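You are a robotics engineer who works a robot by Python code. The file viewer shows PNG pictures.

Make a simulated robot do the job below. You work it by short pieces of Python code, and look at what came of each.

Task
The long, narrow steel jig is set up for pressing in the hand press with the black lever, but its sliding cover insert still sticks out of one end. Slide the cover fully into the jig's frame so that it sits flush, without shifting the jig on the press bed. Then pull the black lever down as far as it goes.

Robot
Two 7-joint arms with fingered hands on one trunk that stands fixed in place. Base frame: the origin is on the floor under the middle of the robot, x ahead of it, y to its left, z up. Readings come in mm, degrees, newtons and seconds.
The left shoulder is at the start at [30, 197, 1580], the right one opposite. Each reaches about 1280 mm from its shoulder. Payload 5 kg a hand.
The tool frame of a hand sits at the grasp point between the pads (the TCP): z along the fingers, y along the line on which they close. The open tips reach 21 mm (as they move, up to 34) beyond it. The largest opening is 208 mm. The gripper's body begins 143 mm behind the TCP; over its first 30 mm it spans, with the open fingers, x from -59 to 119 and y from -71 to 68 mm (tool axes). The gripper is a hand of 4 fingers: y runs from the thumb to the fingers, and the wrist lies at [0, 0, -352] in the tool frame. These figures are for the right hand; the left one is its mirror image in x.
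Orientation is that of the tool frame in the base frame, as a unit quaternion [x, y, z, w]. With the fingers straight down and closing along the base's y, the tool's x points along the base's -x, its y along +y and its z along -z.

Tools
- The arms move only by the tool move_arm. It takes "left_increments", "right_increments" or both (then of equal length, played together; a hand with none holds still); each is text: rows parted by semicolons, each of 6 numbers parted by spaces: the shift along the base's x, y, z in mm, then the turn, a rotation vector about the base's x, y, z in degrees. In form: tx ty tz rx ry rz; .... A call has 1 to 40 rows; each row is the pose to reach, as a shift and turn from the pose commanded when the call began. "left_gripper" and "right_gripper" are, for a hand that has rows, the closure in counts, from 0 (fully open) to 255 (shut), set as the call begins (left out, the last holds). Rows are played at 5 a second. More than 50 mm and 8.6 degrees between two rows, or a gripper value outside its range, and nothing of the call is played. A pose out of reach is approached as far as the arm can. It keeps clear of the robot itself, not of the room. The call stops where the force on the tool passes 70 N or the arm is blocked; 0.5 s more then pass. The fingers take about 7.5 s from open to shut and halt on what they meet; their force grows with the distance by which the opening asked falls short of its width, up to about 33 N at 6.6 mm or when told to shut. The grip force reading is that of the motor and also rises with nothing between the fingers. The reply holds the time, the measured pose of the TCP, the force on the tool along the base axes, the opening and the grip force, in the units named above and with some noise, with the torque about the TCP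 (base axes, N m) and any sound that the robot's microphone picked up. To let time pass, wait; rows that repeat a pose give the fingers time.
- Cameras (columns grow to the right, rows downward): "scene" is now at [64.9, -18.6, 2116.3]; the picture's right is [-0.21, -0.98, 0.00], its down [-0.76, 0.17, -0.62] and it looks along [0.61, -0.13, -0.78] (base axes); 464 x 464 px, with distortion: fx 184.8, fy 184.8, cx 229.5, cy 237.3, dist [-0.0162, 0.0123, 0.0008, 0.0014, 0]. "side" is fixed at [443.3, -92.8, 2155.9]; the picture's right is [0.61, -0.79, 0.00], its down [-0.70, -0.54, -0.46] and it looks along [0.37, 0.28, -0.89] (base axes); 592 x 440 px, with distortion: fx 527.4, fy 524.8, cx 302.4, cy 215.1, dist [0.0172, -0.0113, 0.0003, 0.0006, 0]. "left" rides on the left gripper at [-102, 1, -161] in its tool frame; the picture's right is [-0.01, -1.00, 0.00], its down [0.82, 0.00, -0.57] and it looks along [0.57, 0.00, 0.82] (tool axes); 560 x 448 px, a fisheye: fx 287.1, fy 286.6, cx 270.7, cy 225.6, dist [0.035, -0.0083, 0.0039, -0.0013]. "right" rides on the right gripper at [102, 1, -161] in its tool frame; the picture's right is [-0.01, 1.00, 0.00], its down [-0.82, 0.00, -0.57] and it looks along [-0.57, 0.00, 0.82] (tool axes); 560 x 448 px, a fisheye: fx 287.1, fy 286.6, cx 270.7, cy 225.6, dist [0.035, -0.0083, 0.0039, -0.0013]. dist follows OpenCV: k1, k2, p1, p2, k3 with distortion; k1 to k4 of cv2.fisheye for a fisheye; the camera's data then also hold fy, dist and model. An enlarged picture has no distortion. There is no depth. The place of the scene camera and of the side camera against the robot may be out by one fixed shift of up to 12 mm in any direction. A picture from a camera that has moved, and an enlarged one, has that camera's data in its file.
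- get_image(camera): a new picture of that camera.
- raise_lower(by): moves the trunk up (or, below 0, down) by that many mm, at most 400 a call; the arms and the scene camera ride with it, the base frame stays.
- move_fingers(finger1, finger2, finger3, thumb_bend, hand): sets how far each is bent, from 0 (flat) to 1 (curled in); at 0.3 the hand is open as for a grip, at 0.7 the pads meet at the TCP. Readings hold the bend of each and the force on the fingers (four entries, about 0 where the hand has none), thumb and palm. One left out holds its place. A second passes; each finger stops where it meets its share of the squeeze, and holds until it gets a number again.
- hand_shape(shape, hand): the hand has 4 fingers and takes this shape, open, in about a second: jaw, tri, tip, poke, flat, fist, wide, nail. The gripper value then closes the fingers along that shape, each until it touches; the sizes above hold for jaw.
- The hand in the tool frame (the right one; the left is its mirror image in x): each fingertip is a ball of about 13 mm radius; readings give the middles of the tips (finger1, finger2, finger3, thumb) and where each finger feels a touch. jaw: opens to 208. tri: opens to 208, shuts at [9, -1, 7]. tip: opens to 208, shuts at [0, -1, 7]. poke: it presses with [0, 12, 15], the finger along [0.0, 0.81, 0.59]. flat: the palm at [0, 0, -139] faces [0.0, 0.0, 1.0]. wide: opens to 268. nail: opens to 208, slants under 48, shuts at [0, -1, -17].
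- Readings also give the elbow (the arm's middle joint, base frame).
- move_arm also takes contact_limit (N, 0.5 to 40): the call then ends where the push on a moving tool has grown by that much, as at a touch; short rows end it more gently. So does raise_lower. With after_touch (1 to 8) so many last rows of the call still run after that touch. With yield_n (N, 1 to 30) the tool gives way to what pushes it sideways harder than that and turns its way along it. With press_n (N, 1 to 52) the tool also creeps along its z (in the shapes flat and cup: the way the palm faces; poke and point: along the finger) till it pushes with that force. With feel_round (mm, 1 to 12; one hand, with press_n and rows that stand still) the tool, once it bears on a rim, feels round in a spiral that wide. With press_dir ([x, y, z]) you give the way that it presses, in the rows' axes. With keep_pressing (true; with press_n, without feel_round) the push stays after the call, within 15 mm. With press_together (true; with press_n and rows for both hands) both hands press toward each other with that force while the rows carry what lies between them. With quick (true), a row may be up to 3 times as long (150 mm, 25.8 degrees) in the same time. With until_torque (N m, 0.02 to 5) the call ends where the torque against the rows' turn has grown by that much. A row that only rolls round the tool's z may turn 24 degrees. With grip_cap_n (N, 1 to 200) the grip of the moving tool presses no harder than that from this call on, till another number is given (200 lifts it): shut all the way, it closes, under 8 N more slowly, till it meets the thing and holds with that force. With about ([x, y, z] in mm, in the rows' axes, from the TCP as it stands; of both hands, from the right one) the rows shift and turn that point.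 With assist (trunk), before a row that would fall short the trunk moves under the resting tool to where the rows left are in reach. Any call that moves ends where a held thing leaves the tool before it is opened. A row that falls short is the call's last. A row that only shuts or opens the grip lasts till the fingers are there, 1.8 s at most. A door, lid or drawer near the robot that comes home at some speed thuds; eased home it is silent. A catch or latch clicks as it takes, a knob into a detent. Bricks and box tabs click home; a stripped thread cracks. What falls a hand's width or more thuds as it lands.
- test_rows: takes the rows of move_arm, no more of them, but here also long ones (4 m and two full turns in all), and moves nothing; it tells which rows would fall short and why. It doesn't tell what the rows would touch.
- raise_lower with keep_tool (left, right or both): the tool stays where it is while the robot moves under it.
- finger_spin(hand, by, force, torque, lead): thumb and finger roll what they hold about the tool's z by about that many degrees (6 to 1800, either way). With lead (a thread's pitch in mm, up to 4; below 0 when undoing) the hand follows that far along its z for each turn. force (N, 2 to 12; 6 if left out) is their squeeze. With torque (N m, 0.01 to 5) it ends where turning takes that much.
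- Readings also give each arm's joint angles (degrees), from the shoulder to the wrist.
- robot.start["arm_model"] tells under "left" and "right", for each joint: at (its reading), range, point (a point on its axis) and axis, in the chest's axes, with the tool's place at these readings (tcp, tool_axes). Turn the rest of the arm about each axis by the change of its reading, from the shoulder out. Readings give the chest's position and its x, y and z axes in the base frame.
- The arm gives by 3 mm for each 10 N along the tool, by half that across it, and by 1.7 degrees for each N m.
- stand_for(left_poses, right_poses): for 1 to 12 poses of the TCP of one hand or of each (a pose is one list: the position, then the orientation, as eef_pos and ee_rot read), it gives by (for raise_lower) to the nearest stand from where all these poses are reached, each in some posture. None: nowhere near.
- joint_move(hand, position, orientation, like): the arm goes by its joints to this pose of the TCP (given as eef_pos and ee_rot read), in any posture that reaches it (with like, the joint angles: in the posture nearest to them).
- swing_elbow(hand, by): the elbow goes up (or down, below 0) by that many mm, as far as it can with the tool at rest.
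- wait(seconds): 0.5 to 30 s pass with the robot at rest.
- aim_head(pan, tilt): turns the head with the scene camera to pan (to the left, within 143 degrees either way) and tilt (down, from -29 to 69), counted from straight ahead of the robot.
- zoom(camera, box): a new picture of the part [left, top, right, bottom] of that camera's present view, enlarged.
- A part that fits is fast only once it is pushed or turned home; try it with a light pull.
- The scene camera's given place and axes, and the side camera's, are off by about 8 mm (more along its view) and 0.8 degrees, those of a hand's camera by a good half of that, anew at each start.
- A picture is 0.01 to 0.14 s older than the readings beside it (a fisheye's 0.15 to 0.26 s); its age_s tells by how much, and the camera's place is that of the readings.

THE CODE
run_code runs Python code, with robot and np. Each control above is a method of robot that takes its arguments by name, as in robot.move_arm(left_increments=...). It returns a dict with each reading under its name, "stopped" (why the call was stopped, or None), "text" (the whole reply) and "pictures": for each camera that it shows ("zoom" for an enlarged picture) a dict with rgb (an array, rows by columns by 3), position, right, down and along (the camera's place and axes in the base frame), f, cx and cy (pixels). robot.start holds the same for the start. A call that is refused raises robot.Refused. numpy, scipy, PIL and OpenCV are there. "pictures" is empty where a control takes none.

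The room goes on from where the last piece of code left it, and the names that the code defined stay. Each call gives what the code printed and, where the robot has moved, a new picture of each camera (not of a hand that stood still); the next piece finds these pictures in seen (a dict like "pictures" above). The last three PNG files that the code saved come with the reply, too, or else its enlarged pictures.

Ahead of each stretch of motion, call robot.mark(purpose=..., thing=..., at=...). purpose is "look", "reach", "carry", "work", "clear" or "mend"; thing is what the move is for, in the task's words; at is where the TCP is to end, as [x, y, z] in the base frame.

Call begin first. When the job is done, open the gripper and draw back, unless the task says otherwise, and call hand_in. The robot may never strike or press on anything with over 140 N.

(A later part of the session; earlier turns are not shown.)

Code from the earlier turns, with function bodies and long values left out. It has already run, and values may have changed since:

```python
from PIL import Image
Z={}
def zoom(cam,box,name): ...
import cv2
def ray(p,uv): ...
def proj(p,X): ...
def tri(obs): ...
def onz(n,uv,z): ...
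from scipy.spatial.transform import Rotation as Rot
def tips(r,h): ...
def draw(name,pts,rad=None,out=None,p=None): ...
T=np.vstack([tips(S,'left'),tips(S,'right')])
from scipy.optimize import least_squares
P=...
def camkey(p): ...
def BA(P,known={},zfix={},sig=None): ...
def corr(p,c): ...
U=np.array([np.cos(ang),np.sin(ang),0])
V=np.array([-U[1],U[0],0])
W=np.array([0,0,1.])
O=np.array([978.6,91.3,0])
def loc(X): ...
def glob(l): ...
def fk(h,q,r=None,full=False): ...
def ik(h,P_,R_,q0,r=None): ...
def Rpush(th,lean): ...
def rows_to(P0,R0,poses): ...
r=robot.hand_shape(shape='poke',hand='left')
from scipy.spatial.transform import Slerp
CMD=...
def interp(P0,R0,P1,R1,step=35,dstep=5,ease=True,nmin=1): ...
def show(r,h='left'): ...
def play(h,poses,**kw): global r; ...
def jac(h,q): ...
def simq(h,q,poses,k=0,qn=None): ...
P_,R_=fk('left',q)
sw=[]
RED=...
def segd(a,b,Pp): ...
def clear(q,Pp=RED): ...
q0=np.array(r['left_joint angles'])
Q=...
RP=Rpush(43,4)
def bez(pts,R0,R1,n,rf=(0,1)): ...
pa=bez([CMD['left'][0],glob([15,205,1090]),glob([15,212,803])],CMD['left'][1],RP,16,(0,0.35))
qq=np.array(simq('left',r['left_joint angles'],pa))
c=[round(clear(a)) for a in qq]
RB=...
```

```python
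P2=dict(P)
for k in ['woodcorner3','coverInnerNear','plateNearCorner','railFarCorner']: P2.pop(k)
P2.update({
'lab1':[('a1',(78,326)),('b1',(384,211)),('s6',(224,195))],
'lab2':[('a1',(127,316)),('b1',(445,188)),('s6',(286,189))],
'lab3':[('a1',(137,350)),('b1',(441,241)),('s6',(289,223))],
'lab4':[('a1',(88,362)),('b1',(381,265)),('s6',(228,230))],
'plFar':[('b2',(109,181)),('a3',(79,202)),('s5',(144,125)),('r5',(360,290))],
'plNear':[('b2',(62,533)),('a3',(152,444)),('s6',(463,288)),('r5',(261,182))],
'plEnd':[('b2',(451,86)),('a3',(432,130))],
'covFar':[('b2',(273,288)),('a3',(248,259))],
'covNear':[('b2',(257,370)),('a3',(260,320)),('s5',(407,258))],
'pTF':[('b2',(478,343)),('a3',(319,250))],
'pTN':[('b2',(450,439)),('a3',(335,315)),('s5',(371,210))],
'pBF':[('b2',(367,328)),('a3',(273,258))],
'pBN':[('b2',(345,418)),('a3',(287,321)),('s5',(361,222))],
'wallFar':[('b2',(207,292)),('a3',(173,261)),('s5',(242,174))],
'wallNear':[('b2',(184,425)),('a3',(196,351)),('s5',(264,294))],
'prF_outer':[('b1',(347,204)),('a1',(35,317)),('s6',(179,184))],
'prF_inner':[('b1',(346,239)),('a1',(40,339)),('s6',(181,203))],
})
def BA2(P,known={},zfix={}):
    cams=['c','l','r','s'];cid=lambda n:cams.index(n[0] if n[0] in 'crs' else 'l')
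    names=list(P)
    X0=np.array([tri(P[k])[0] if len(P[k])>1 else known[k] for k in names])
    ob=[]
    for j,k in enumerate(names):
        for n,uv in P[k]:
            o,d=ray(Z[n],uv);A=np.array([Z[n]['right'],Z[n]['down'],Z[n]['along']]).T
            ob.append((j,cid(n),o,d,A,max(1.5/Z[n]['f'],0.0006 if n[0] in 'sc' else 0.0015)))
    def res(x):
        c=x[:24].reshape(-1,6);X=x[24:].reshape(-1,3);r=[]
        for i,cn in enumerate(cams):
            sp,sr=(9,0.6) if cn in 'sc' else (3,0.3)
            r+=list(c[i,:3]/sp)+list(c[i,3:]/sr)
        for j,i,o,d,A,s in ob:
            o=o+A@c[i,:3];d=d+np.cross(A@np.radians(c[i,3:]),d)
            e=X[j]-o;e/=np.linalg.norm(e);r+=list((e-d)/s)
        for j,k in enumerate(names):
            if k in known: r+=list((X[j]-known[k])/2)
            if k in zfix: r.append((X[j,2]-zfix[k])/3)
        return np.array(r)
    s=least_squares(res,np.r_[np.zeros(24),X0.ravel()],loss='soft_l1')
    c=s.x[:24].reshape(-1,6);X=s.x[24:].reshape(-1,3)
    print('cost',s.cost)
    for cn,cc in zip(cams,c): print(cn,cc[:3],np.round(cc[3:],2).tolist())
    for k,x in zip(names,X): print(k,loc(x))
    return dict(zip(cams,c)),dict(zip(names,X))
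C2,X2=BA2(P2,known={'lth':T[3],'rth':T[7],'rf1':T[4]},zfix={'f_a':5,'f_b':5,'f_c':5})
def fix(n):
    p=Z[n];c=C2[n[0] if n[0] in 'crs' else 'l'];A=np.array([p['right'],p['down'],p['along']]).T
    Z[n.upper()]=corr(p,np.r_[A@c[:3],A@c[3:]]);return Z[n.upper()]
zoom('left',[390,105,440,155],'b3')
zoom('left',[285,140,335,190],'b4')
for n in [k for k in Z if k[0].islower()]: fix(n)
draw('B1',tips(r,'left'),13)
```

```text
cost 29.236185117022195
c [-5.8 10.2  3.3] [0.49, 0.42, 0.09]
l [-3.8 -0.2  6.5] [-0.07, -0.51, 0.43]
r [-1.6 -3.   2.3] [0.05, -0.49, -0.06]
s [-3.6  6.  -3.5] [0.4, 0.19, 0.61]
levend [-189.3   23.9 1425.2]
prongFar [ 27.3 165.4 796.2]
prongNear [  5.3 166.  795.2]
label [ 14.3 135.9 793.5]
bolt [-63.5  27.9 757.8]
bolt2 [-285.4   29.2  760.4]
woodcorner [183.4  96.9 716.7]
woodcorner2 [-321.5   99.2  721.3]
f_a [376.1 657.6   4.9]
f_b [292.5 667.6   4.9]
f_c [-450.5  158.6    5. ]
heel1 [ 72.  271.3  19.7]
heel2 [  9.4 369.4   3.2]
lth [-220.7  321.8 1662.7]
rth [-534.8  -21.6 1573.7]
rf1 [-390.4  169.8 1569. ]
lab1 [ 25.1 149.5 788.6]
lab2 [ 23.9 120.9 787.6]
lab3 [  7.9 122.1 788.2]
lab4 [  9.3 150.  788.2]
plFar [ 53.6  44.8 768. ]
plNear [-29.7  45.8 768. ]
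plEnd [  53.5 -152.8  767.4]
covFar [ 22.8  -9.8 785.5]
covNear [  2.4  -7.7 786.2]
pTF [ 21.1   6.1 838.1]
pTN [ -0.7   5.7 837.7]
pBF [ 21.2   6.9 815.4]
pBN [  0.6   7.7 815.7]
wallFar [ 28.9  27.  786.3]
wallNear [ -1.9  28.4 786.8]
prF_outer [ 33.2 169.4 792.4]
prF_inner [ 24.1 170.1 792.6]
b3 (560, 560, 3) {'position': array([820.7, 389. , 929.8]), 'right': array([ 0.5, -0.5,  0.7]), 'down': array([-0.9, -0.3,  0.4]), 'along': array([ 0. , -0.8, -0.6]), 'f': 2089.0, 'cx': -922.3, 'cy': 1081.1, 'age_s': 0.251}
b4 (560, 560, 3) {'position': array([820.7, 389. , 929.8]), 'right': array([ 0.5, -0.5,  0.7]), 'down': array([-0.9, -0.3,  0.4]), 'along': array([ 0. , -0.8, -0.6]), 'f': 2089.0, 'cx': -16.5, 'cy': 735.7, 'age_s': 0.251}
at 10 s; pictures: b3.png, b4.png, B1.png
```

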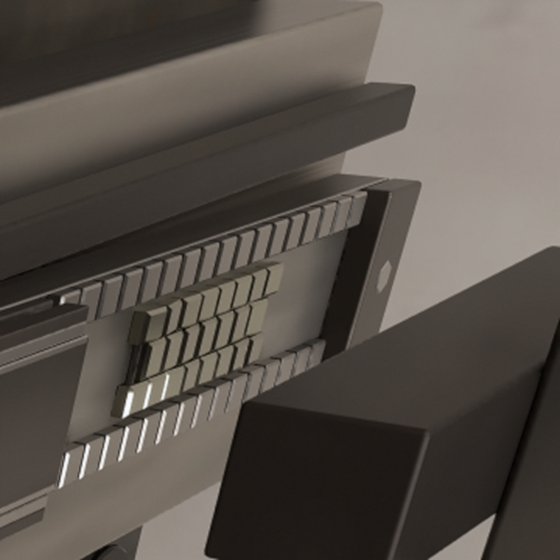

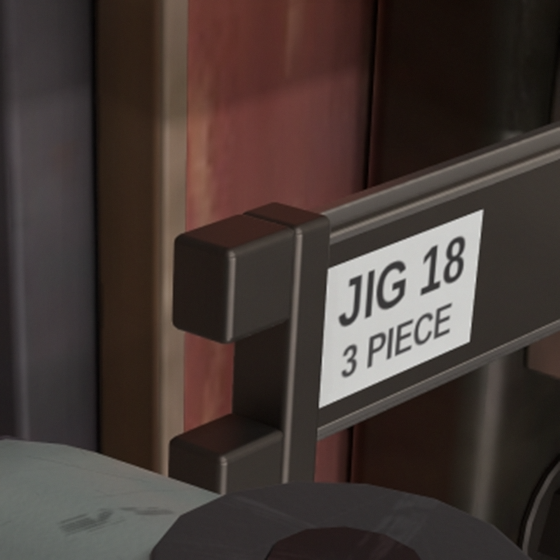

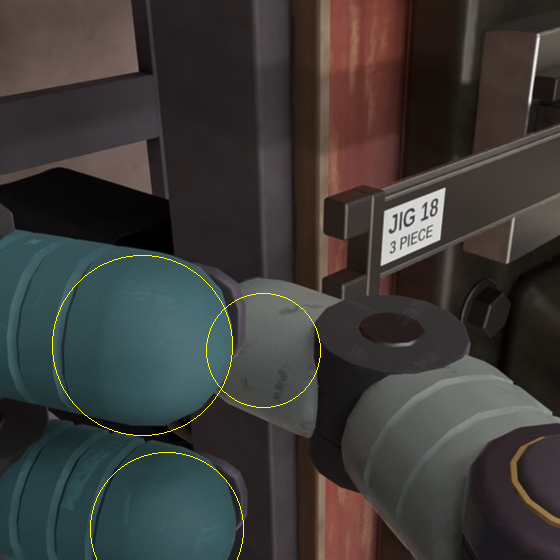

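```python
TB=tips(RB,'left')
P2['tB']=[('b1',(268,341))];P2['f1B']=[('b1',(141,336))]
import io,contextlib
C2,X2=BA2(P2,known={'lth':T[3],'rth':T[7],'rf1':T[4],'tB':TB[3],'f1B':TB[0]},zfix={'f_a':5,'f_b':5,'f_c':5})
for n in [k for k in Z if k[0].islower()]: fix(n)
draw('S6',TB,13);draw('C12',TB,13);draw('B1',TB,13)
g=Z['s2']['rgb'].astype(float).mean(2)
for (x0,y0,x1,y1) in [(80,248,320,217),(90,297,330,267)]:
    pts=[]
    for x in range(x0,x1,4):
        yc=int(round(y0+(y1-y0)*(x-x0)/(x1-x0)));col=g[yc-5:yc+6,x];w=np.clip(col-col.max()*0.8,0,None)
        pts.append(loc(onz('S2',(x,yc-5+(w*np.arange(11)).sum()/w.sum()),788)))
    pts=np.array(pts);pf=np.polyfit(pts[:,1],pts[:,0],1);print('edge slope deg %.2f u0 %.1f'%(np.degrees(pf[0]),pf[1]),np.std(np.polyval(pf,pts[:,1])-pts[:,0]))
def onplane(n,uv,axis,val):
    o,d=ray(Z[n],uv);A=[U,V,W][axis];return loc(o+d*(val-(o-O)@A)/(d@A))
pv=loc(X2['prF_outer'])[1]
for uv in [(233,252),(176,236),(174,327),(226,343),(226,460),(171,441)]: print('prong',uv,onplane('B4',uv,1,pv))
pz=loc(X2['prF_outer'])[2]
for uv in [(298,227),(329,215)]: print('head',onplane('B4',uv,2,pz))
cz=loc(X2['covFar'])[2]
for uv in [(88,337),(56,488),(366,193),(390,190),(421,181),(325,341)]: print('far',uv,onplane('B3',uv,2,cz),onplane('B3',uv,2,cz-4))
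for uv in [(108,290),(147,294),(157,291)]: print('near',uv,onplane('B2',uv,0,32))
print(onplane('B3',(342,174),2,loc(X2['plFar'])[2]))
```

```text
cost 29.52979170077959
c [-6.1  9.5  3.3] [0.43, 0.44, 0.08]
l [-4.1  1.   6.8] [-0.08, -0.51, 0.47]
r [-1.5 -3.2  2. ] [0.1, -0.5, -0.06]
s [-3.6  5.7 -3.2] [0.34, 0.17, 0.64]
levend [-189.8   24.4 1425.2]
prongFar [ 26.2 166.2 796.4]
prongNear [  4.2 166.8 795.4]
label [ 13.2 136.6 793.7]
bolt [-64.6  28.8 758.1]
bolt2 [-286.4   30.2  761.1]
woodcorner [182.1  97.7 716.8]
woodcorner2 [-322.6  100.1  722.1]
f_a [374.7 658.5   4.9]
f_b [291.1 668.6   4.9]
f_c [-451.9  159.6    5. ]
heel1 [ 70.5 272.3  19.8]
heel2 [  8.  370.4   3.1]
lth [-220.8  321.9 1662.6]
rth [-534.8  -21.6 1573.7]
rf1 [-390.4  169.9 1568.9]
lab1 [ 24.  150.2 788.8]
lab2 [ 22.7 121.6 787.8]
lab3 [  6.8 122.8 788.4]
lab4 [  8.1 150.8 788.5]
plFar [ 52.4  45.6 768.3]
plNear [-30.8  46.6 768.3]
plEnd [  52.2 -151.7  767.8]
covFar [ 21.6  -8.9 785.7]
covNear [  1.2  -6.8 786.5]
pTF [ 19.9   7.  838.3]
pTN [ -1.9   6.6 838. ]
pBF [ 20.    7.7 815.6]
pBN [ -0.6   8.6 815.9]
wallFar [ 27.8  27.8 786.5]
wallNear [ -3.1  29.3 787.1]
prF_outer [ 32.  170.1 792.7]
prF_inner [ 23.  170.8 792.9]
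tB [ 12.2 207.7 802.3]
f1B [ 46.4 261.8 833.9]
edge slope deg 1.83 u0 23.4 0.08591806963605635
edge slope deg 1.42 u0 0.9 0.25224208421051925
prong (233, 252) [ 31.9 170.1 792.7]
prong (176, 236) [ 31.9 170.1 785.2]
prong (174, 327) [ 22.3 170.1 784.9]
prong (226, 343) [ 22.3 170.1 791.9]
prong (226, 460) [  9.6 170.1 792.1]
prong (171, 441) [  9.5 170.1 784.4]
head [ 31.8 160.4 792.7]
head [ 31.8 155.5 792.7]
far (88, 337) [ 21.9  -9.1 785.7] [ 19.5 -18.7 781.7]
far (56, 488) [ -0.7  -8.5 785.7] [ -3.6 -18.  781.7]
far (366, 193) [  26.9 -112.6  785.7] [  24.8 -125.2  781.7]
far (390, 190) [  25.7 -124.6  785.7] [  23.5 -137.5  781.7]
far (421, 181) [  25.  -140.   785.7] [  22.8 -153.4  781.7]
far (325, 341) [   2.  -111.2  785.7] [  -0.9 -123.8  781.7]
near (108, 290) [ 32.   54.9 776.6]
near (147, 294) [ 32.   53.5 785.1]
near (157, 291) [ 32.   49.9 785.5]
[  23.2 -151.6  768.3]
at 10 s; pictures: S6.png, C12.png, B1.png
```

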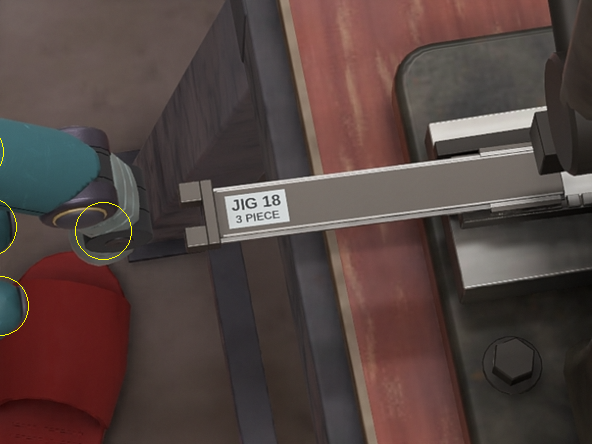

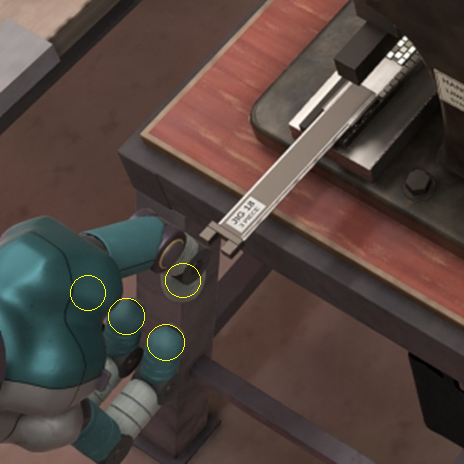

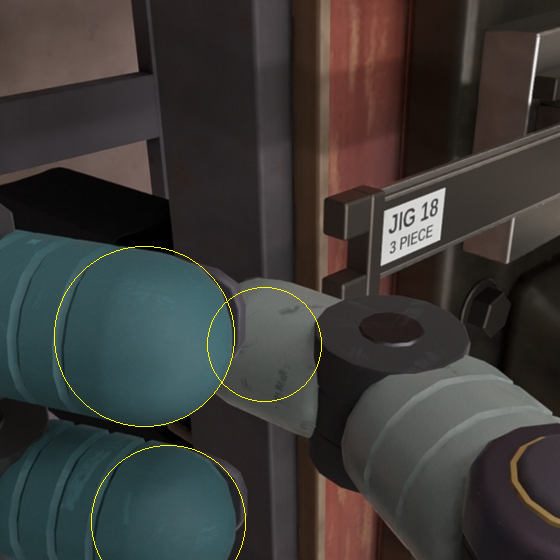

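```python
def grab(cam,box):
    return robot.zoom(camera=cam,box=box)['pictures']['zoom']
REF=Z['s2']
def match(a,b,box,sr=(300,30)):
    x0,y0,x1,y1=box;A=a.astype(np.float32).mean(2);B=b.astype(np.float32).mean(2)
    X0=max(0,x0-12);Y0=max(0,y0-sr[1]);res=cv2.matchTemplate(B[Y0:y1+12,X0:x1+sr[0]],A[y0:y1,x0:x1],cv2.TM_CCOEFF_NORMED)
    j,i=np.unravel_index(res.argmax(),res.shape)
    sp=lambda m,c,p:(m-p)/(2*(m-2*c+p))
    di=sp(*res[j,i-1:i+2]) if 0<i<res.shape[1]-1 else 0;dj=sp(*res[j-1:j+2,i]) if 0<j<res.shape[0]-1 else 0
    return np.array([X0+i+di-x0,Y0+j+dj-y0]),res.max()
def track(name='st'):
    p=grab('side',[300,230,399,304]);Z[name]=p;Image.fromarray(p['rgb']).save(name+'.png')
    for k,box,sr in [('label',(74,246,144,292),(300,40)),('frameN',(330,262,372,282),(30,12)),('frameF',(320,205,350,217),(30,12)),('bolt',(335,395,395,440),(12,12))]:
        d,s=match(REF['rgb'],p['rgb'],box,sr);c=np.array([(box[0]+box[2])/2,(box[1]+box[3])/2])
        print('  ',k,'moved u,v',np.round((loc(onz('S2',c+d,788))-loc(onz('S2',c,788)))[:2],2).tolist(),'score %.2f'%s)
SL=np.tan(np.radians(1.6))
def pp(v,du=0,dz=0): return (glob([20+(v-188)*SL+du,v,790.5+dz]),RP)
play('left',[(glob([17.5,208,797]),RP),(glob([19.7,202,792]),RP),pp(195)])
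robot.mark(purpose='work',thing='sliding cover insert',at=[float(a) for a in pp(74)[0]])
play('left',[pp(v) for v in (192,189,187,185,183)],contact_limit=4)
track()
zoom('left',[230,130,340,240],'b5')
```

```text
t 11.0 stopped None | tcp [ 17.8 195.7 791.3] cmd [ 20.2 195.  790.5] rot err [-0.1  0.1  0.1]
  F uvw [-0.2 -0.8  0.3] T [0.01, 0.02, 0.03] ff [0.0, 0.0, 0.1, 0.0, 0.0, 0.0] gap 0.0 bend [0.81, 0.81, 0.81, 0.34]
  tips [[52.5, 245.6, 819.5], [16.2, 244.7, 818.1], [-20.4, 244.6, 815.3], [17.9, 192.6, 787.2]]
  q [42.1, 94.9, 22.5, 58.6, 35.7, 12.7, 47.5] elbow [390.9, 453.2, 1404.1] chest [6.4, 1.3, 1579.3]
t 12.5 stopped None | tcp [ 17.8 183.4 791.8] cmd [ 19.9 183.  790.5] rot err [-0.1  0.1  0.1]
  F uvw [ 0.   1.3 -0.5] T [0.01, 0.03, -0.01] ff [0.0, 0.1, 0.1, 0.0, 0.8, 0.1] gap 0.0 bend [0.81, 0.81, 0.81, 0.34]
  tips [[52.6, 233.3, 820.0], [16.3, 232.4, 818.6], [-20.4, 232.3, 815.8], [17.9, 180.3, 787.7]]
  q [40.6, 95.5, 21.9, 56.9, 36.0, 13.1, 48.5] elbow [398.2, 444.0, 1402.0] chest [6.3, 1.3, 1579.3]
   label moved u,v [-0.17, -5.35] score 0.89
   frameN moved u,v [-0.01, -0.0] score 1.00
   frameF moved u,v [0.01, -0.0] score 1.00
   bolt moved u,v [-0.01, -0.01] score 1.00
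b5 (560, 560, 3) {'position': array([845.3, 374.1, 914.7]), 'right': array([ 0.5, -0.5,  0.7]), 'down': array([-0.9, -0.3,  0.4]), 'along': array([ 0. , -0.8, -0.6]), 'f': 1389.6, 'cx': 205.6, 'cy': 488.4, 'age_s': 0.248}
at 12 s; pictures: scene, left, side, st.png, b5.png
```

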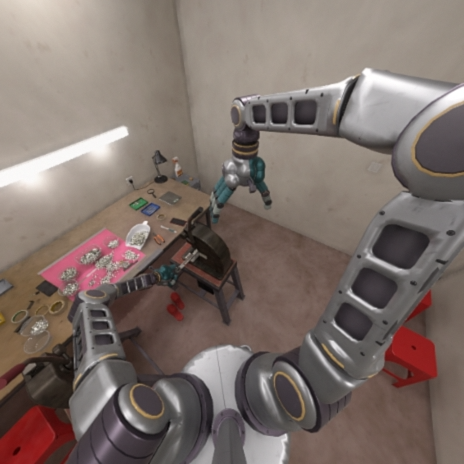

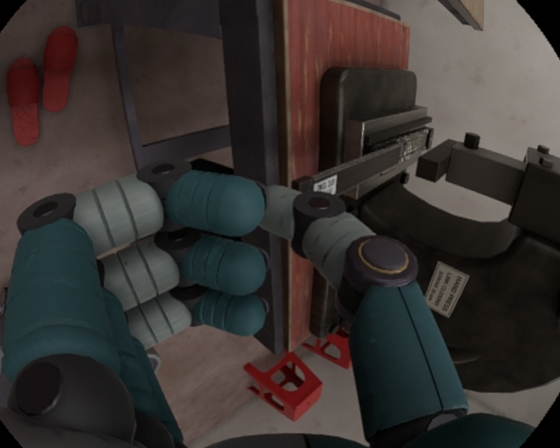

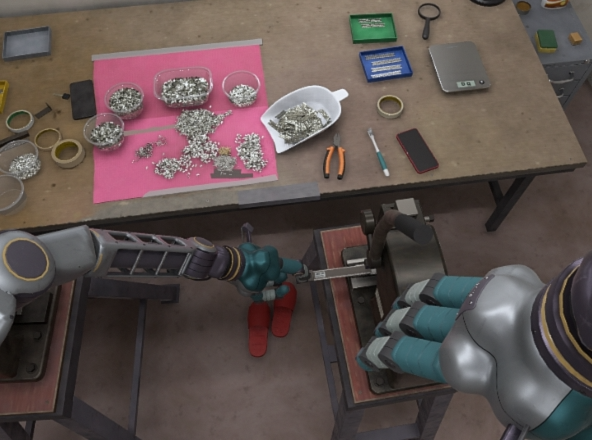

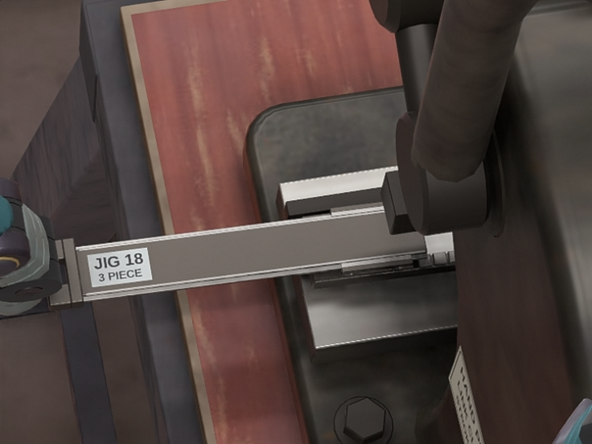

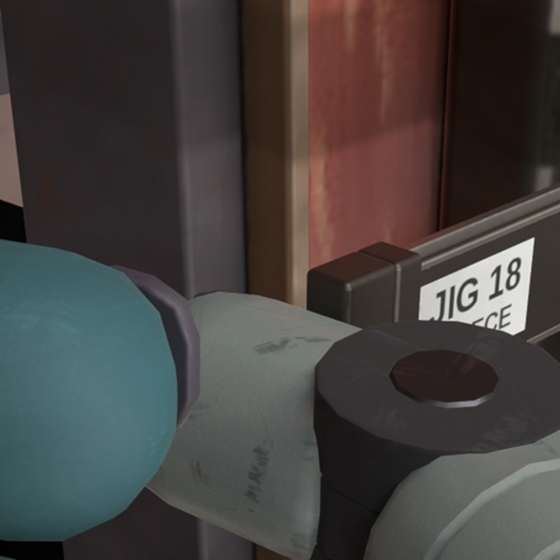

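```python
play('left',[pp(v) for v in np.linspace(183,135,13)[1:]],contact_limit=2.5)
track()
```

```text
t 15.4 stopped None | tcp [ 17.9 134.  791.2] cmd [ 18.5 135.  790.5] rot err [-0.1  0.1  0.1]
  F uvw [-1.1  0.2 -1.4] T [0.02, 0.04, 0.0] ff [0.1, 0.0, 0.0, 0.1, 0.7, 0.0] gap 0.0 bend [0.81, 0.81, 0.81, 0.34]
  tips [[52.7, 183.9, 819.4], [16.4, 183.0, 818.0], [-20.3, 182.9, 815.2], [17.8, 129.5, 787.8]]
  q [34.7, 98.0, 19.1, 50.5, 37.2, 14.8, 53.3] elbow [422.7, 402.7, 1395.9] chest [6.5, 1.2, 1579.3]
   label moved u,v [-1.67, -54.85] score 0.95
   frameN moved u,v [-0.01, -0.02] score 1.00
   frameF moved u,v [0.01, -0.02] score 1.00
   bolt moved u,v [-0.0, -0.01] score 0.99
at 15 s; pictures: scene, left, side, st.png
```

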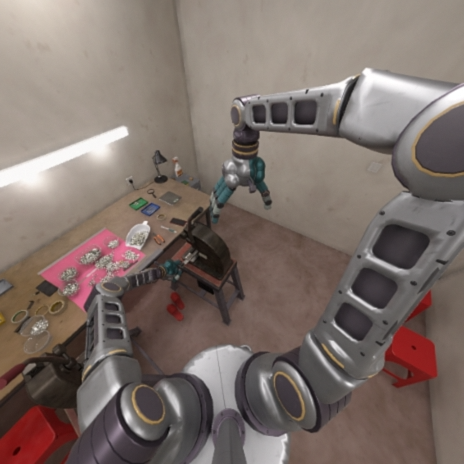

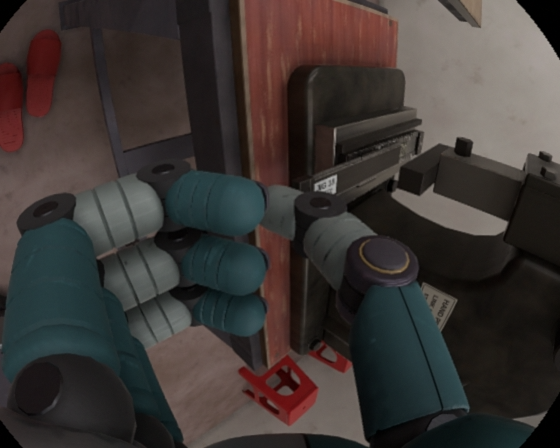

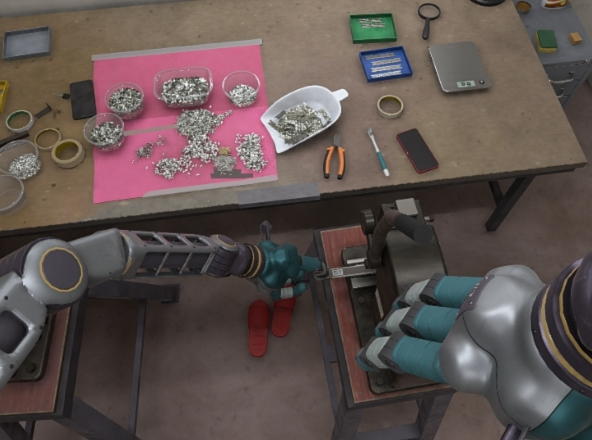

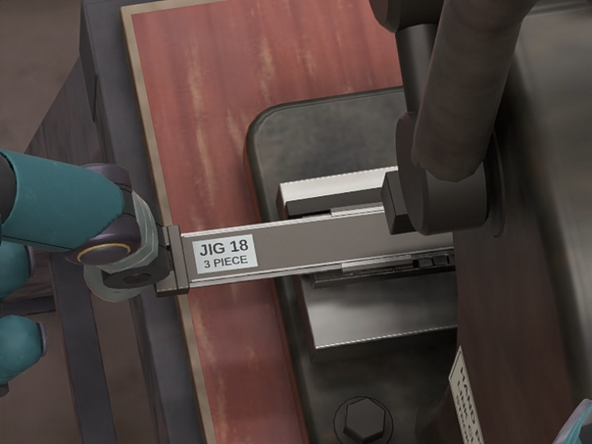

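```python
play('left',[pp(v,du=-1.8*(135-v)/47) for v in np.linspace(135,88,13)[1:]],contact_limit=2.5)
track()
zoom('left',[295,120,405,230],'b6')
zoom('scene',[176,242,206,272],'c13')
```

```text
t 18.9 stopped None | tcp [ 14.   89.2 791.1] cmd [ 15.4  88.  790.5] rot err [-0.   0.1  0.1]
  F uvw [ 0.6  0.5 -0.1] T [-0.03, 0.04, -0.01] ff [0.1, 0.0, 0.0, 0.0, 0.0, 0.1] gap 0.0 bend [0.81, 0.81, 0.81, 0.34]
  tips [[48.6, 139.0, 819.4], [12.4, 138.2, 818.0], [-24.3, 138.1, 815.1], [14.2, 84.6, 787.1]]
  q [28.8, 101.1, 15.4, 42.8, 38.0, 17.2, 59.3] elbow [440.9, 349.5, 1385.6] chest [6.9, 0.2, 1580.2]
   label moved u,v [-3.12, -102.62] score 0.94
   frameN moved u,v [-0.03, -0.07] score 1.00
   frameF moved u,v [-0.0, -0.05] score 1.00
   bolt moved u,v [-0.01, 0.0] score 0.99
b6 (560, 560, 3) {'position': array([910.8, 304.4, 916.2]), 'right': array([ 0.5, -0.5,  0.7]), 'down': array([-0.9, -0.3,  0.4]), 'along': array([ 0. , -0.8, -0.6]), 'f': 1273.8, 'cx': -108.4, 'cy': 532.5, 'age_s': 0.224}
c13 (464, 464, 3) {'position': array([  67. ,  -18.7, 2117.7]), 'right': array([-0.2, -1. ,  0. ]), 'down': array([-0.8,  0.2, -0.6]), 'along': array([ 0.6, -0.1, -0.8]), 'f': 2846.6, 'cx': 826.5, 'cy': -71.7, 'age_s': 0.026}
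at 19 s; pictures: scene, left, side, st.png, b6.png, c13.png
```

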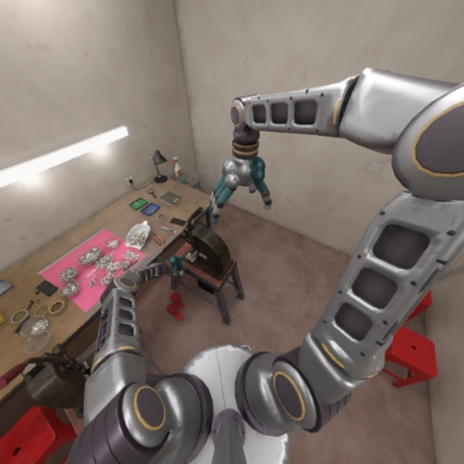

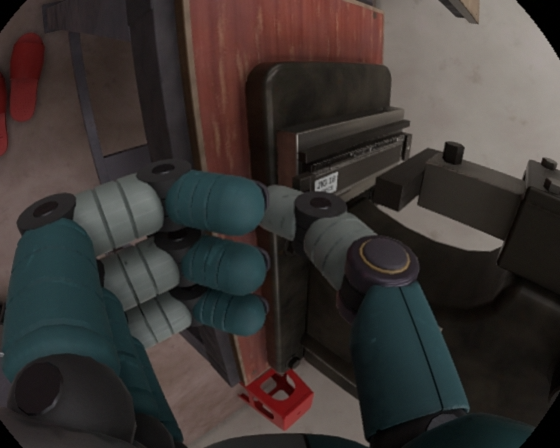

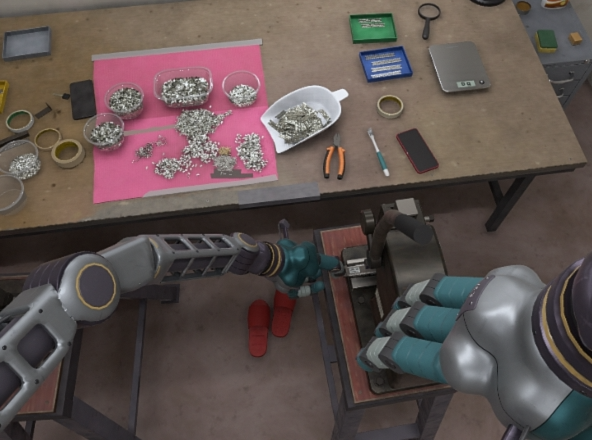

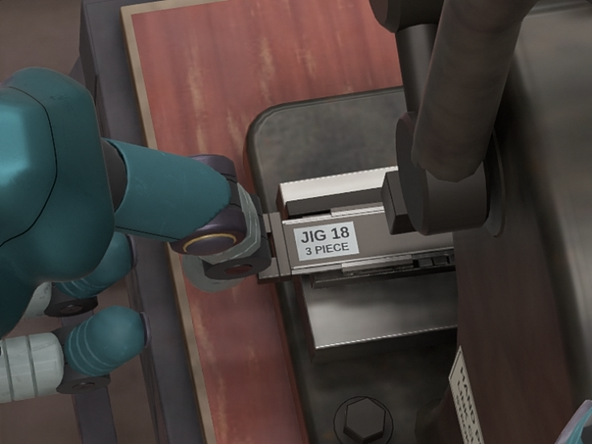

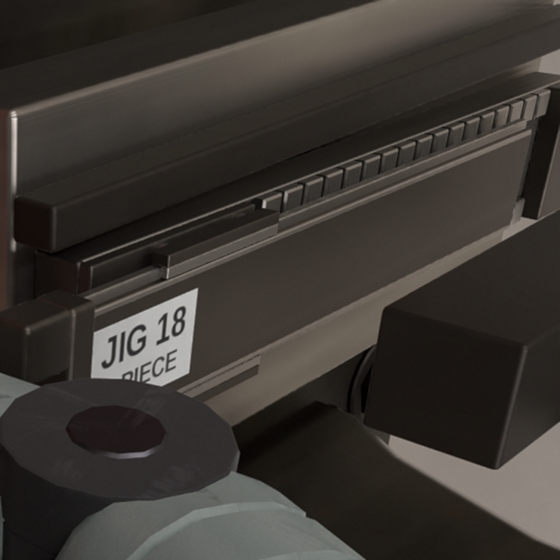

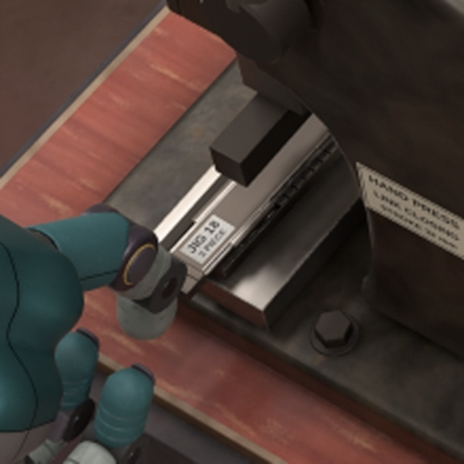

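```python
fix('b6')
print('frame end bottom',onplane('B6',(35,252),2,768.3),'plate corner',onplane('B6',(14,112),2,768.3),'head inner top',onplane('B6',(95,302),2,792.7),'wall',onplane('B6',(168,254),2,786.5))
x,e=tri([('B6',(78,263)),('B2',(147,294)),('A3',(133,268)),('S5',(186,189))]);print(loc(x),e)
print('cover end',onplane('B6',(531,131),2,786))
zoom('left',[378,118,428,168],'b7');fix('b7')
```

```text
frame end bottom [ 26.5  37.1 768.3] plate corner [ 51.1  42.4 768.3] head inner top [ 27.8  50.7 792.7] wall [ 26.6  24.1 786.5]
[ 28.7  40.7 779.9] [0.8 1.3 0.6 0.8]
cover end [  17.  -116.4  786. ]
b7 (560, 560, 3) {'position': array([910.8, 304.4, 916.2]), 'right': array([ 0.5, -0.5,  0.7]), 'down': array([-0.9, -0.3,  0.4]), 'along': array([ 0. , -0.8, -0.6]), 'f': 2089.0, 'cx': -795.4, 'cy': 955.5, 'age_s': 0.224}
at 19 s; pictures: b7.png
```

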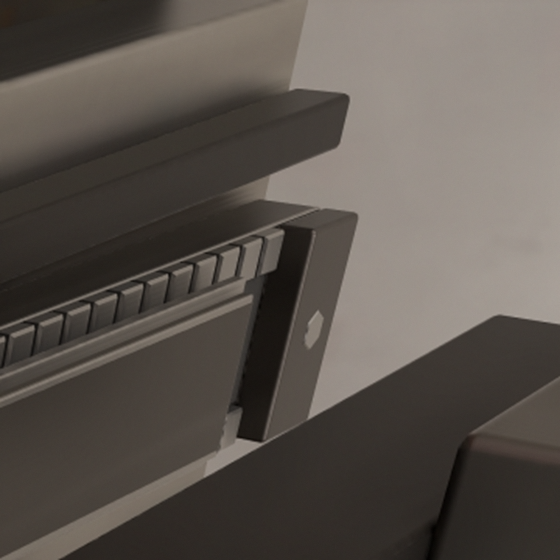

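```python
play('left',[pp(v,du=-1.5) for v in (86,84,82,80,78.5,77,76,75,74.3)],contact_limit=2.0)
print([l for l in r['text'].split('\n') if 'sound' in l or 'click' in l])
track()
zoom('left',[295,120,405,230],'b8')
zoom('left',[378,118,428,168],'b9')
```

```text
t 21.2 stopped None | tcp [ 13.6  74.  792.4] cmd [ 15.3  74.3 790.5] rot err [-0.2  0.1  0.2]
  F uvw [0.4 0.4 0.4] T [0.02, -0.01, -0.01] ff [0.1, 0.0, 0.0, 0.0, 0.8, 0.0] gap 0.0 bend [0.81, 0.81, 0.81, 0.34]
  tips [[48.3, 124.0, 820.6], [12.0, 123.1, 819.2], [-24.7, 122.9, 816.4], [13.9, 69.5, 788.4]]
  q [26.8, 102.4, 13.8, 39.7, 38.2, 18.5, 61.8] elbow [445.6, 333.5, 1379.5] chest [6.9, 0.2, 1580.1]
[]
   label moved u,v [-3.58, -115.86] score 0.91
   frameN moved u,v [-0.04, -0.14] score 0.99
   frameF moved u,v [-0.01, -0.06] score 1.00
   bolt moved u,v [-0.01, 0.0] score 0.98
b8 (560, 560, 3) {'position': array([920.5, 295. , 915.5]), 'right': array([ 0.5, -0.5,  0.7]), 'down': array([-0.9, -0.3,  0.4]), 'along': array([ 0. , -0.8, -0.6]), 'f': 1273.8, 'cx': -108.4, 'cy': 532.5, 'age_s': 0.221}
b9 (560, 560, 3) {'position': array([920.5, 295. , 915.5]), 'right': array([ 0.5, -0.5,  0.7]), 'down': array([-0.9, -0.3,  0.4]), 'along': array([ 0. , -0.8, -0.6]), 'f': 2089.0, 'cx': -795.4, 'cy': 955.5, 'age_s': 0.221}
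at 21 s; pictures: scene, left, side, st.png, b8.png, b9.png
```

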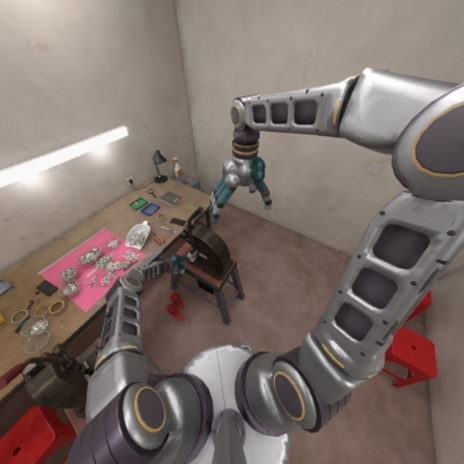

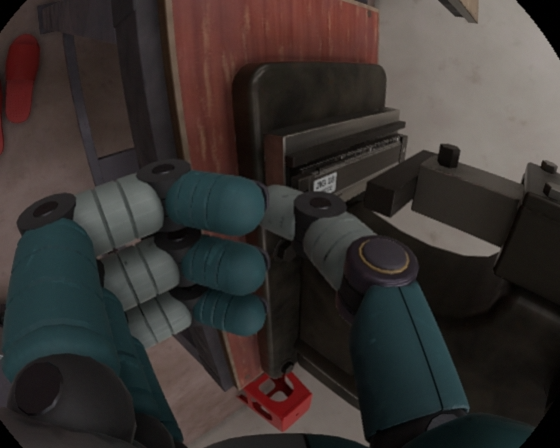

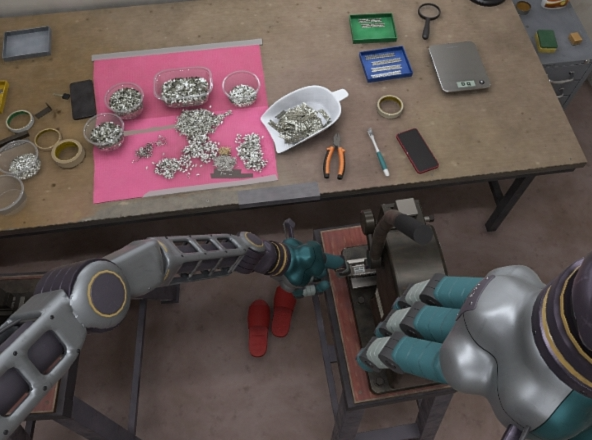

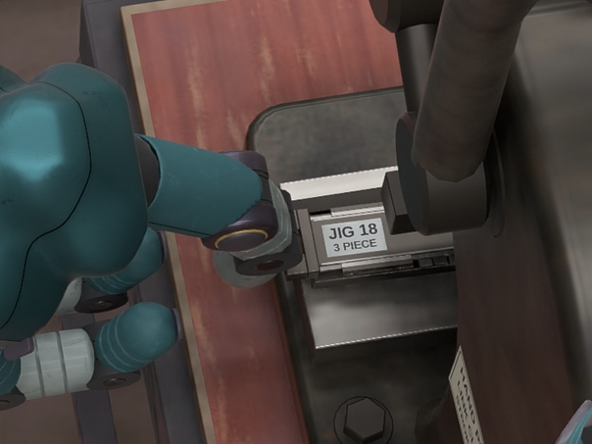

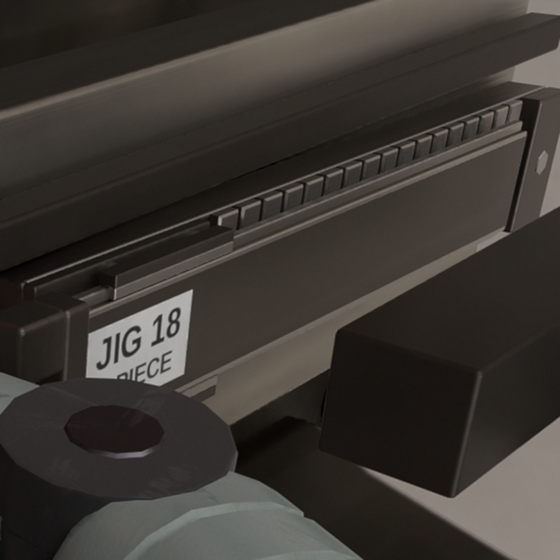

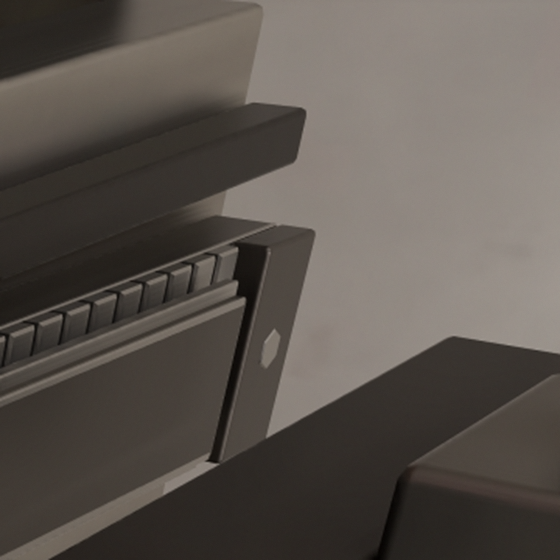

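```python
def frame_shift():
    p=grab('side',[300,230,399,304]);box=(330,262,372,282)
    d,s=match(REF['rgb'],p['rgb'],box,(30,12));c=np.array([351,272.])
    return (loc(onz('S2',c+d,788))-loc(onz('S2',c,788)))[1]
v=74.3
for i in range(3):
    play('left',[pp(v-d,du=-1.5,dz=-0.5) for d in (0.7,1.4,2.0)],contact_limit=2.0);v-=2.0
    print([l for l in r['text'].split('\n') if 'sound' in l or 'click' in l])
    track()
    if r['stopped'] or frame_shift()<-0.4 or r['left_finger forces'][4]>1.5: break
zoom('left',[295,120,405,230],'b8')
zoom('left',[378,118,428,168],'b9')
```

```text
t 22.0 stopped None | tcp [ 13.9  72.8 791.6] cmd [ 15.3  72.3 790. ] rot err [-0.2  0.1  0.2]
  F uvw [0.1 0.6 0.1] T [-0.03, 0.03, 0.02] ff [0.0, 0.0, 0.0, 0.1, 0.7, 0.0] gap 0.0 bend [0.81, 0.81, 0.81, 0.34]
  tips [[48.5, 122.7, 819.8], [12.3, 121.8, 818.4], [-24.4, 121.6, 815.6], [15.1, 68.9, 787.4]]
  q [26.6, 102.6, 13.6, 39.2, 38.1, 18.7, 62.0] elbow [445.9, 331.5, 1378.3] chest [6.9, 0.1, 1580.1]
[]
   label moved u,v [-3.58, -116.24] score 0.89
   frameN moved u,v [-0.04, -0.13] score 0.99
   frameF moved u,v [-0.01, -0.06] score 1.00
   bolt moved u,v [-0.01, 0.0] score 0.98
t 23.1 stopped None | tcp [ 14.9  71.5 792.1] cmd [ 15.2  70.3 790. ] rot err [-0.2  0.1  0.2]
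  F uvw [0.8 0.9 0. ] T [-0.06, 0.02, -0.04] ff [0.0, 0.0, 0.0, 0.1, 0.7, 0.1] gap 0.0 bend [0.81, 0.81, 0.81, 0.34]
  tips [[49.6, 121.5, 820.3], [13.3, 120.6, 818.9], [-23.4, 120.4, 816.1], [15.3, 67.9, 788.4]]
  q [26.3, 102.8, 13.4, 38.7, 38.2, 18.9, 62.4] elbow [442.8, 326.6, 1376.9] chest [6.8, 0.1, 1580.2]
[]
   label moved u,v [-3.66, -118.64] score 0.91
   frameN moved u,v [-0.05, -0.15] score 0.99
   frameF moved u,v [-0.01, -0.07] score 1.00
   bolt moved u,v [-0.01, 0.01] score 0.98
t 24.0 stopped None | tcp [ 14.6  67.  791. ] cmd [ 15.2  68.3 790. ] rot err [-0.2  0.1  0.2]
  F uvw [0.3 0.8 0.1] T [-0.03, -0.01, -0.04] ff [0.0, 0.0, 0.0, 0.0, 0.7, 0.1] gap 0.0 bend [0.81, 0.81, 0.81, 0.34]
  tips [[49.2, 117.0, 819.2], [12.9, 116.1, 817.8], [-23.8, 115.9, 815.0], [14.9, 63.4, 787.3]]
  q [26.0, 103.2, 13.0, 37.8, 38.1, 19.3, 63.1] elbow [444.3, 322.1, 1374.5] chest [6.9, 0.2, 1580.1]
[]
   label moved u,v [-3.71, -121.02] score 0.76
   frameN moved u,v [-0.04, -0.43] score 0.98
   frameF moved u,v [-0.03, -0.16] score 0.99
   bolt moved u,v [-0.01, 0.0] score 0.98
b8 (560, 560, 3) {'position': array([925. , 291.8, 914.4]), 'right': array([ 0.5, -0.5,  0.7]), 'down': array([-0.9, -0.3,  0.4]), 'along': array([ 0. , -0.8, -0.6]), 'f': 1273.8, 'cx': -108.4, 'cy': 532.5, 'age_s': 0.252}
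b9 (560, 560, 3) {'position': array([925. , 291.8, 914.4]), 'right': array([ 0.5, -0.5,  0.7]), 'down': array([-0.9, -0.3,  0.4]), 'along': array([ 0. , -0.8, -0.6]), 'f': 2089.0, 'cx': -795.4, 'cy': 955.5, 'age_s': 0.252}
at 24 s; pictures: scene, left, side, st.png, b8.png, b9.png
```

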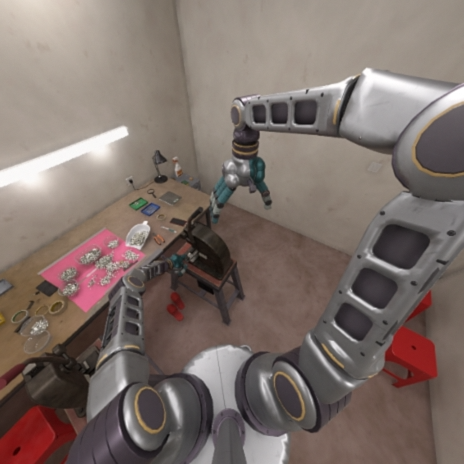

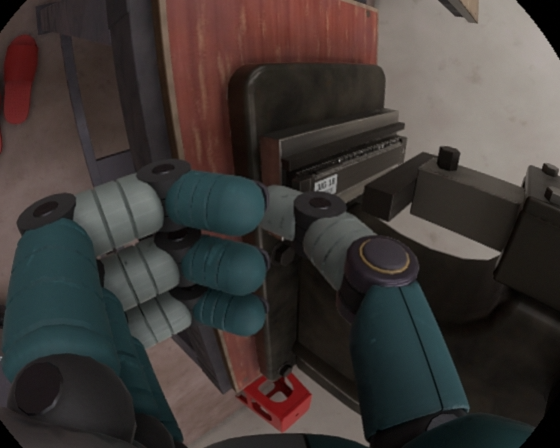

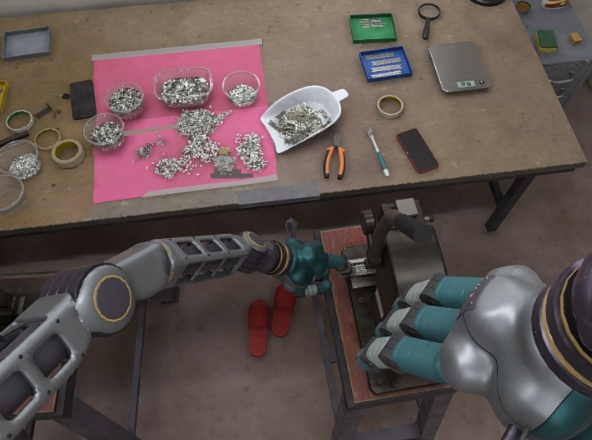

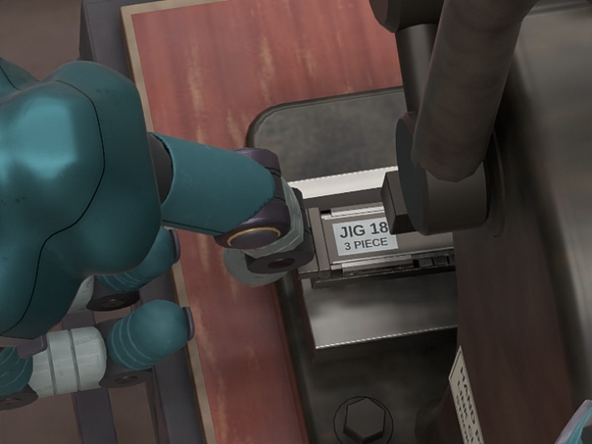

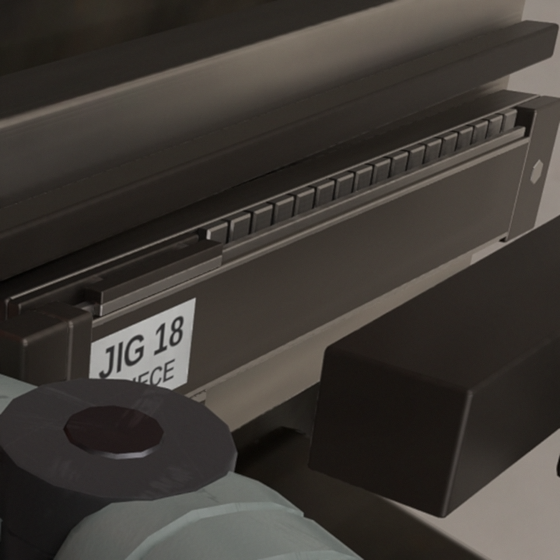

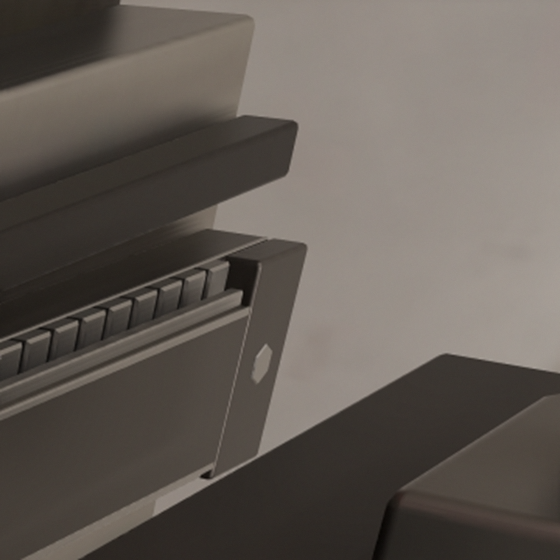

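```python
REF2=Z['st']
def frame_shift():
    p=grab('side',[300,230,399,304]);out=[]
    for box in [(402,256,450,272),(339,264,362,278)]:
        d,s=match(REF2['rgb'],p['rgb'],box,(12,12));c=np.array([351,272.])
        out.append((loc(onz('S2',c+d,788))-loc(onz('S2',c,788)))[1])
    d,s=match(REF2['rgb'],p['rgb'],(330,220,370,256),(30,12))
    print('   frame',np.round(out,2).tolist(),'cover',round((loc(onz('S2',c+d,788))-loc(onz('S2',c,788)))[1],2))
    return np.mean(out)
for i in range(4):
    play('left',[pp(v-d,du=-1.5,dz=-0.5) for d in (0.5,1.0,1.5)],contact_limit=2.0);v-=1.5
    print([l for l in r['text'].split('\n') if 'sound' in l or 'click' in l])
    fs=frame_shift()
    if r['stopped'] or fs<-0.3 or r['left_finger forces'][4]>1.2: break
track()
zoom('left',[295,120,405,230],'b8')
zoom('left',[378,118,428,168],'b9')
```

```text
t 24.8 stopped None | tcp [ 14.4  66.7 790.2] cmd [ 15.1  66.8 790. ] rot err [-0.2  0.1  0.2]
  F uvw [-0.5  1.   0.5] T [-0.01, -0.04, 0.0] ff [0.0, 0.0, 0.0, 0.0, 0.6, 0.1] gap 0.0 bend [0.81, 0.81, 0.81, 0.34]
  tips [[49.1, 116.7, 818.4], [12.8, 115.8, 817.0], [-23.9, 115.6, 814.2], [14.8, 63.1, 786.5]]
  q [25.8, 103.4, 12.9, 37.6, 38.2, 19.3, 63.2] elbow [444.1, 323.7, 1374.0] chest [6.9, 0.2, 1580.1]
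[]
   frame [0.01, -0.0] cover -1.81
t 25.6 stopped None | tcp [ 13.1  66.3 789.8] cmd [ 15.1  65.3 790. ] rot err [-0.2  0.1  0.2]
  F uvw [ 0.8  0.8 -0.3] T [0.02, 0.03, 0.01] ff [0.0, 0.0, 0.0, 0.0, 0.7, 0.0] gap 0.0 bend [0.81, 0.81, 0.81, 0.34]
  tips [[47.8, 116.3, 818.0], [11.5, 115.4, 816.6], [-25.2, 115.2, 813.8], [13.5, 62.7, 786.1]]
  q [25.7, 103.3, 12.9, 37.5, 38.2, 19.3, 63.3] elbow [444.8, 319.2, 1374.0] chest [7.0, 0.1, 1580.1]
[]
   frame [-0.01, -0.0] cover -3.18
t 26.5 stopped None | tcp [ 15.6  65.4 790.7] cmd [ 15.   63.8 790. ] rot err [-0.2  0.1  0.2]
  F uvw [0.6 1.  0.6] T [0.01, -0.04, -0.01] ff [0.1, 0.0, 0.0, 0.1, 0.5, 0.0] gap 0.0 bend [0.81, 0.81, 0.81, 0.34]
  tips [[50.2, 115.3, 818.9], [13.9, 114.4, 817.5], [-22.7, 114.2, 814.7], [15.1, 62.2, 787.5]]
  q [25.5, 103.6, 12.6, 37.0, 38.1, 19.5, 63.7] elbow [443.4, 316.4, 1376.1] chest [7.0, 0.1, 1580.1]
[]
   frame [-0.01, -0.09] cover -3.91
t 27.7 stopped stopped in row 3 (left hand): the force on the tool changed by as much as was asked; the commanded pose now lies on the row's line, as far along as the tool got | tcp [ 14.2  64.1 789.9] cmd [ 14.2  64.1 789.9] rot err [0. 0. 0.]
  F uvw [0.9 2.8 0.9] T [-0.01, -0.02, -0.01] ff [0.0, 0.0, 0.0, 0.0, 1.7, 0.0] gap 0.0 bend [0.81, 0.81, 0.81, 0.34]
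  tips [[48.9, 114.0, 818.1], [12.6, 113.1, 816.7], [-24.1, 112.9, 813.9], [14.6, 60.9, 785.2]]
  q [25.2, 103.9, 12.3, 36.1, 38.1, 20.0, 64.2] elbow [445.1, 318.5, 1372.1] chest [6.9, 0.2, 1580.1]
[]
   frame [-0.03, -0.03] cover -4.51
   label moved u,v [-3.91, -125.59] score 0.61
   frameN moved u,v [-0.02, -0.26] score 0.93
   frameF moved u,v [-0.03, -3.53] score 0.80
   bolt moved u,v [-0.01, 0.01] score 0.98
b8 (560, 560, 3) {'position': array([928. , 288.4, 914.4]), 'right': array([ 0.5, -0.5,  0.7]), 'down': array([-0.9, -0.3,  0.4]), 'along': array([ 0. , -0.8, -0.6]), 'f': 1273.8, 'cx': -108.4, 'cy': 532.5, 'age_s': 0.244}
b9 (560, 560, 3) {'position': array([928. , 288.4, 914.4]), 'right': array([ 0.5, -0.5,  0.7]), 'down': array([-0.9, -0.3,  0.4]), 'along': array([ 0. , -0.8, -0.6]), 'f': 2089.0, 'cx': -795.4, 'cy': 955.5, 'age_s': 0.244}
at 28 s; pictures: scene, left, side, st.png, b8.png, b9.png
```

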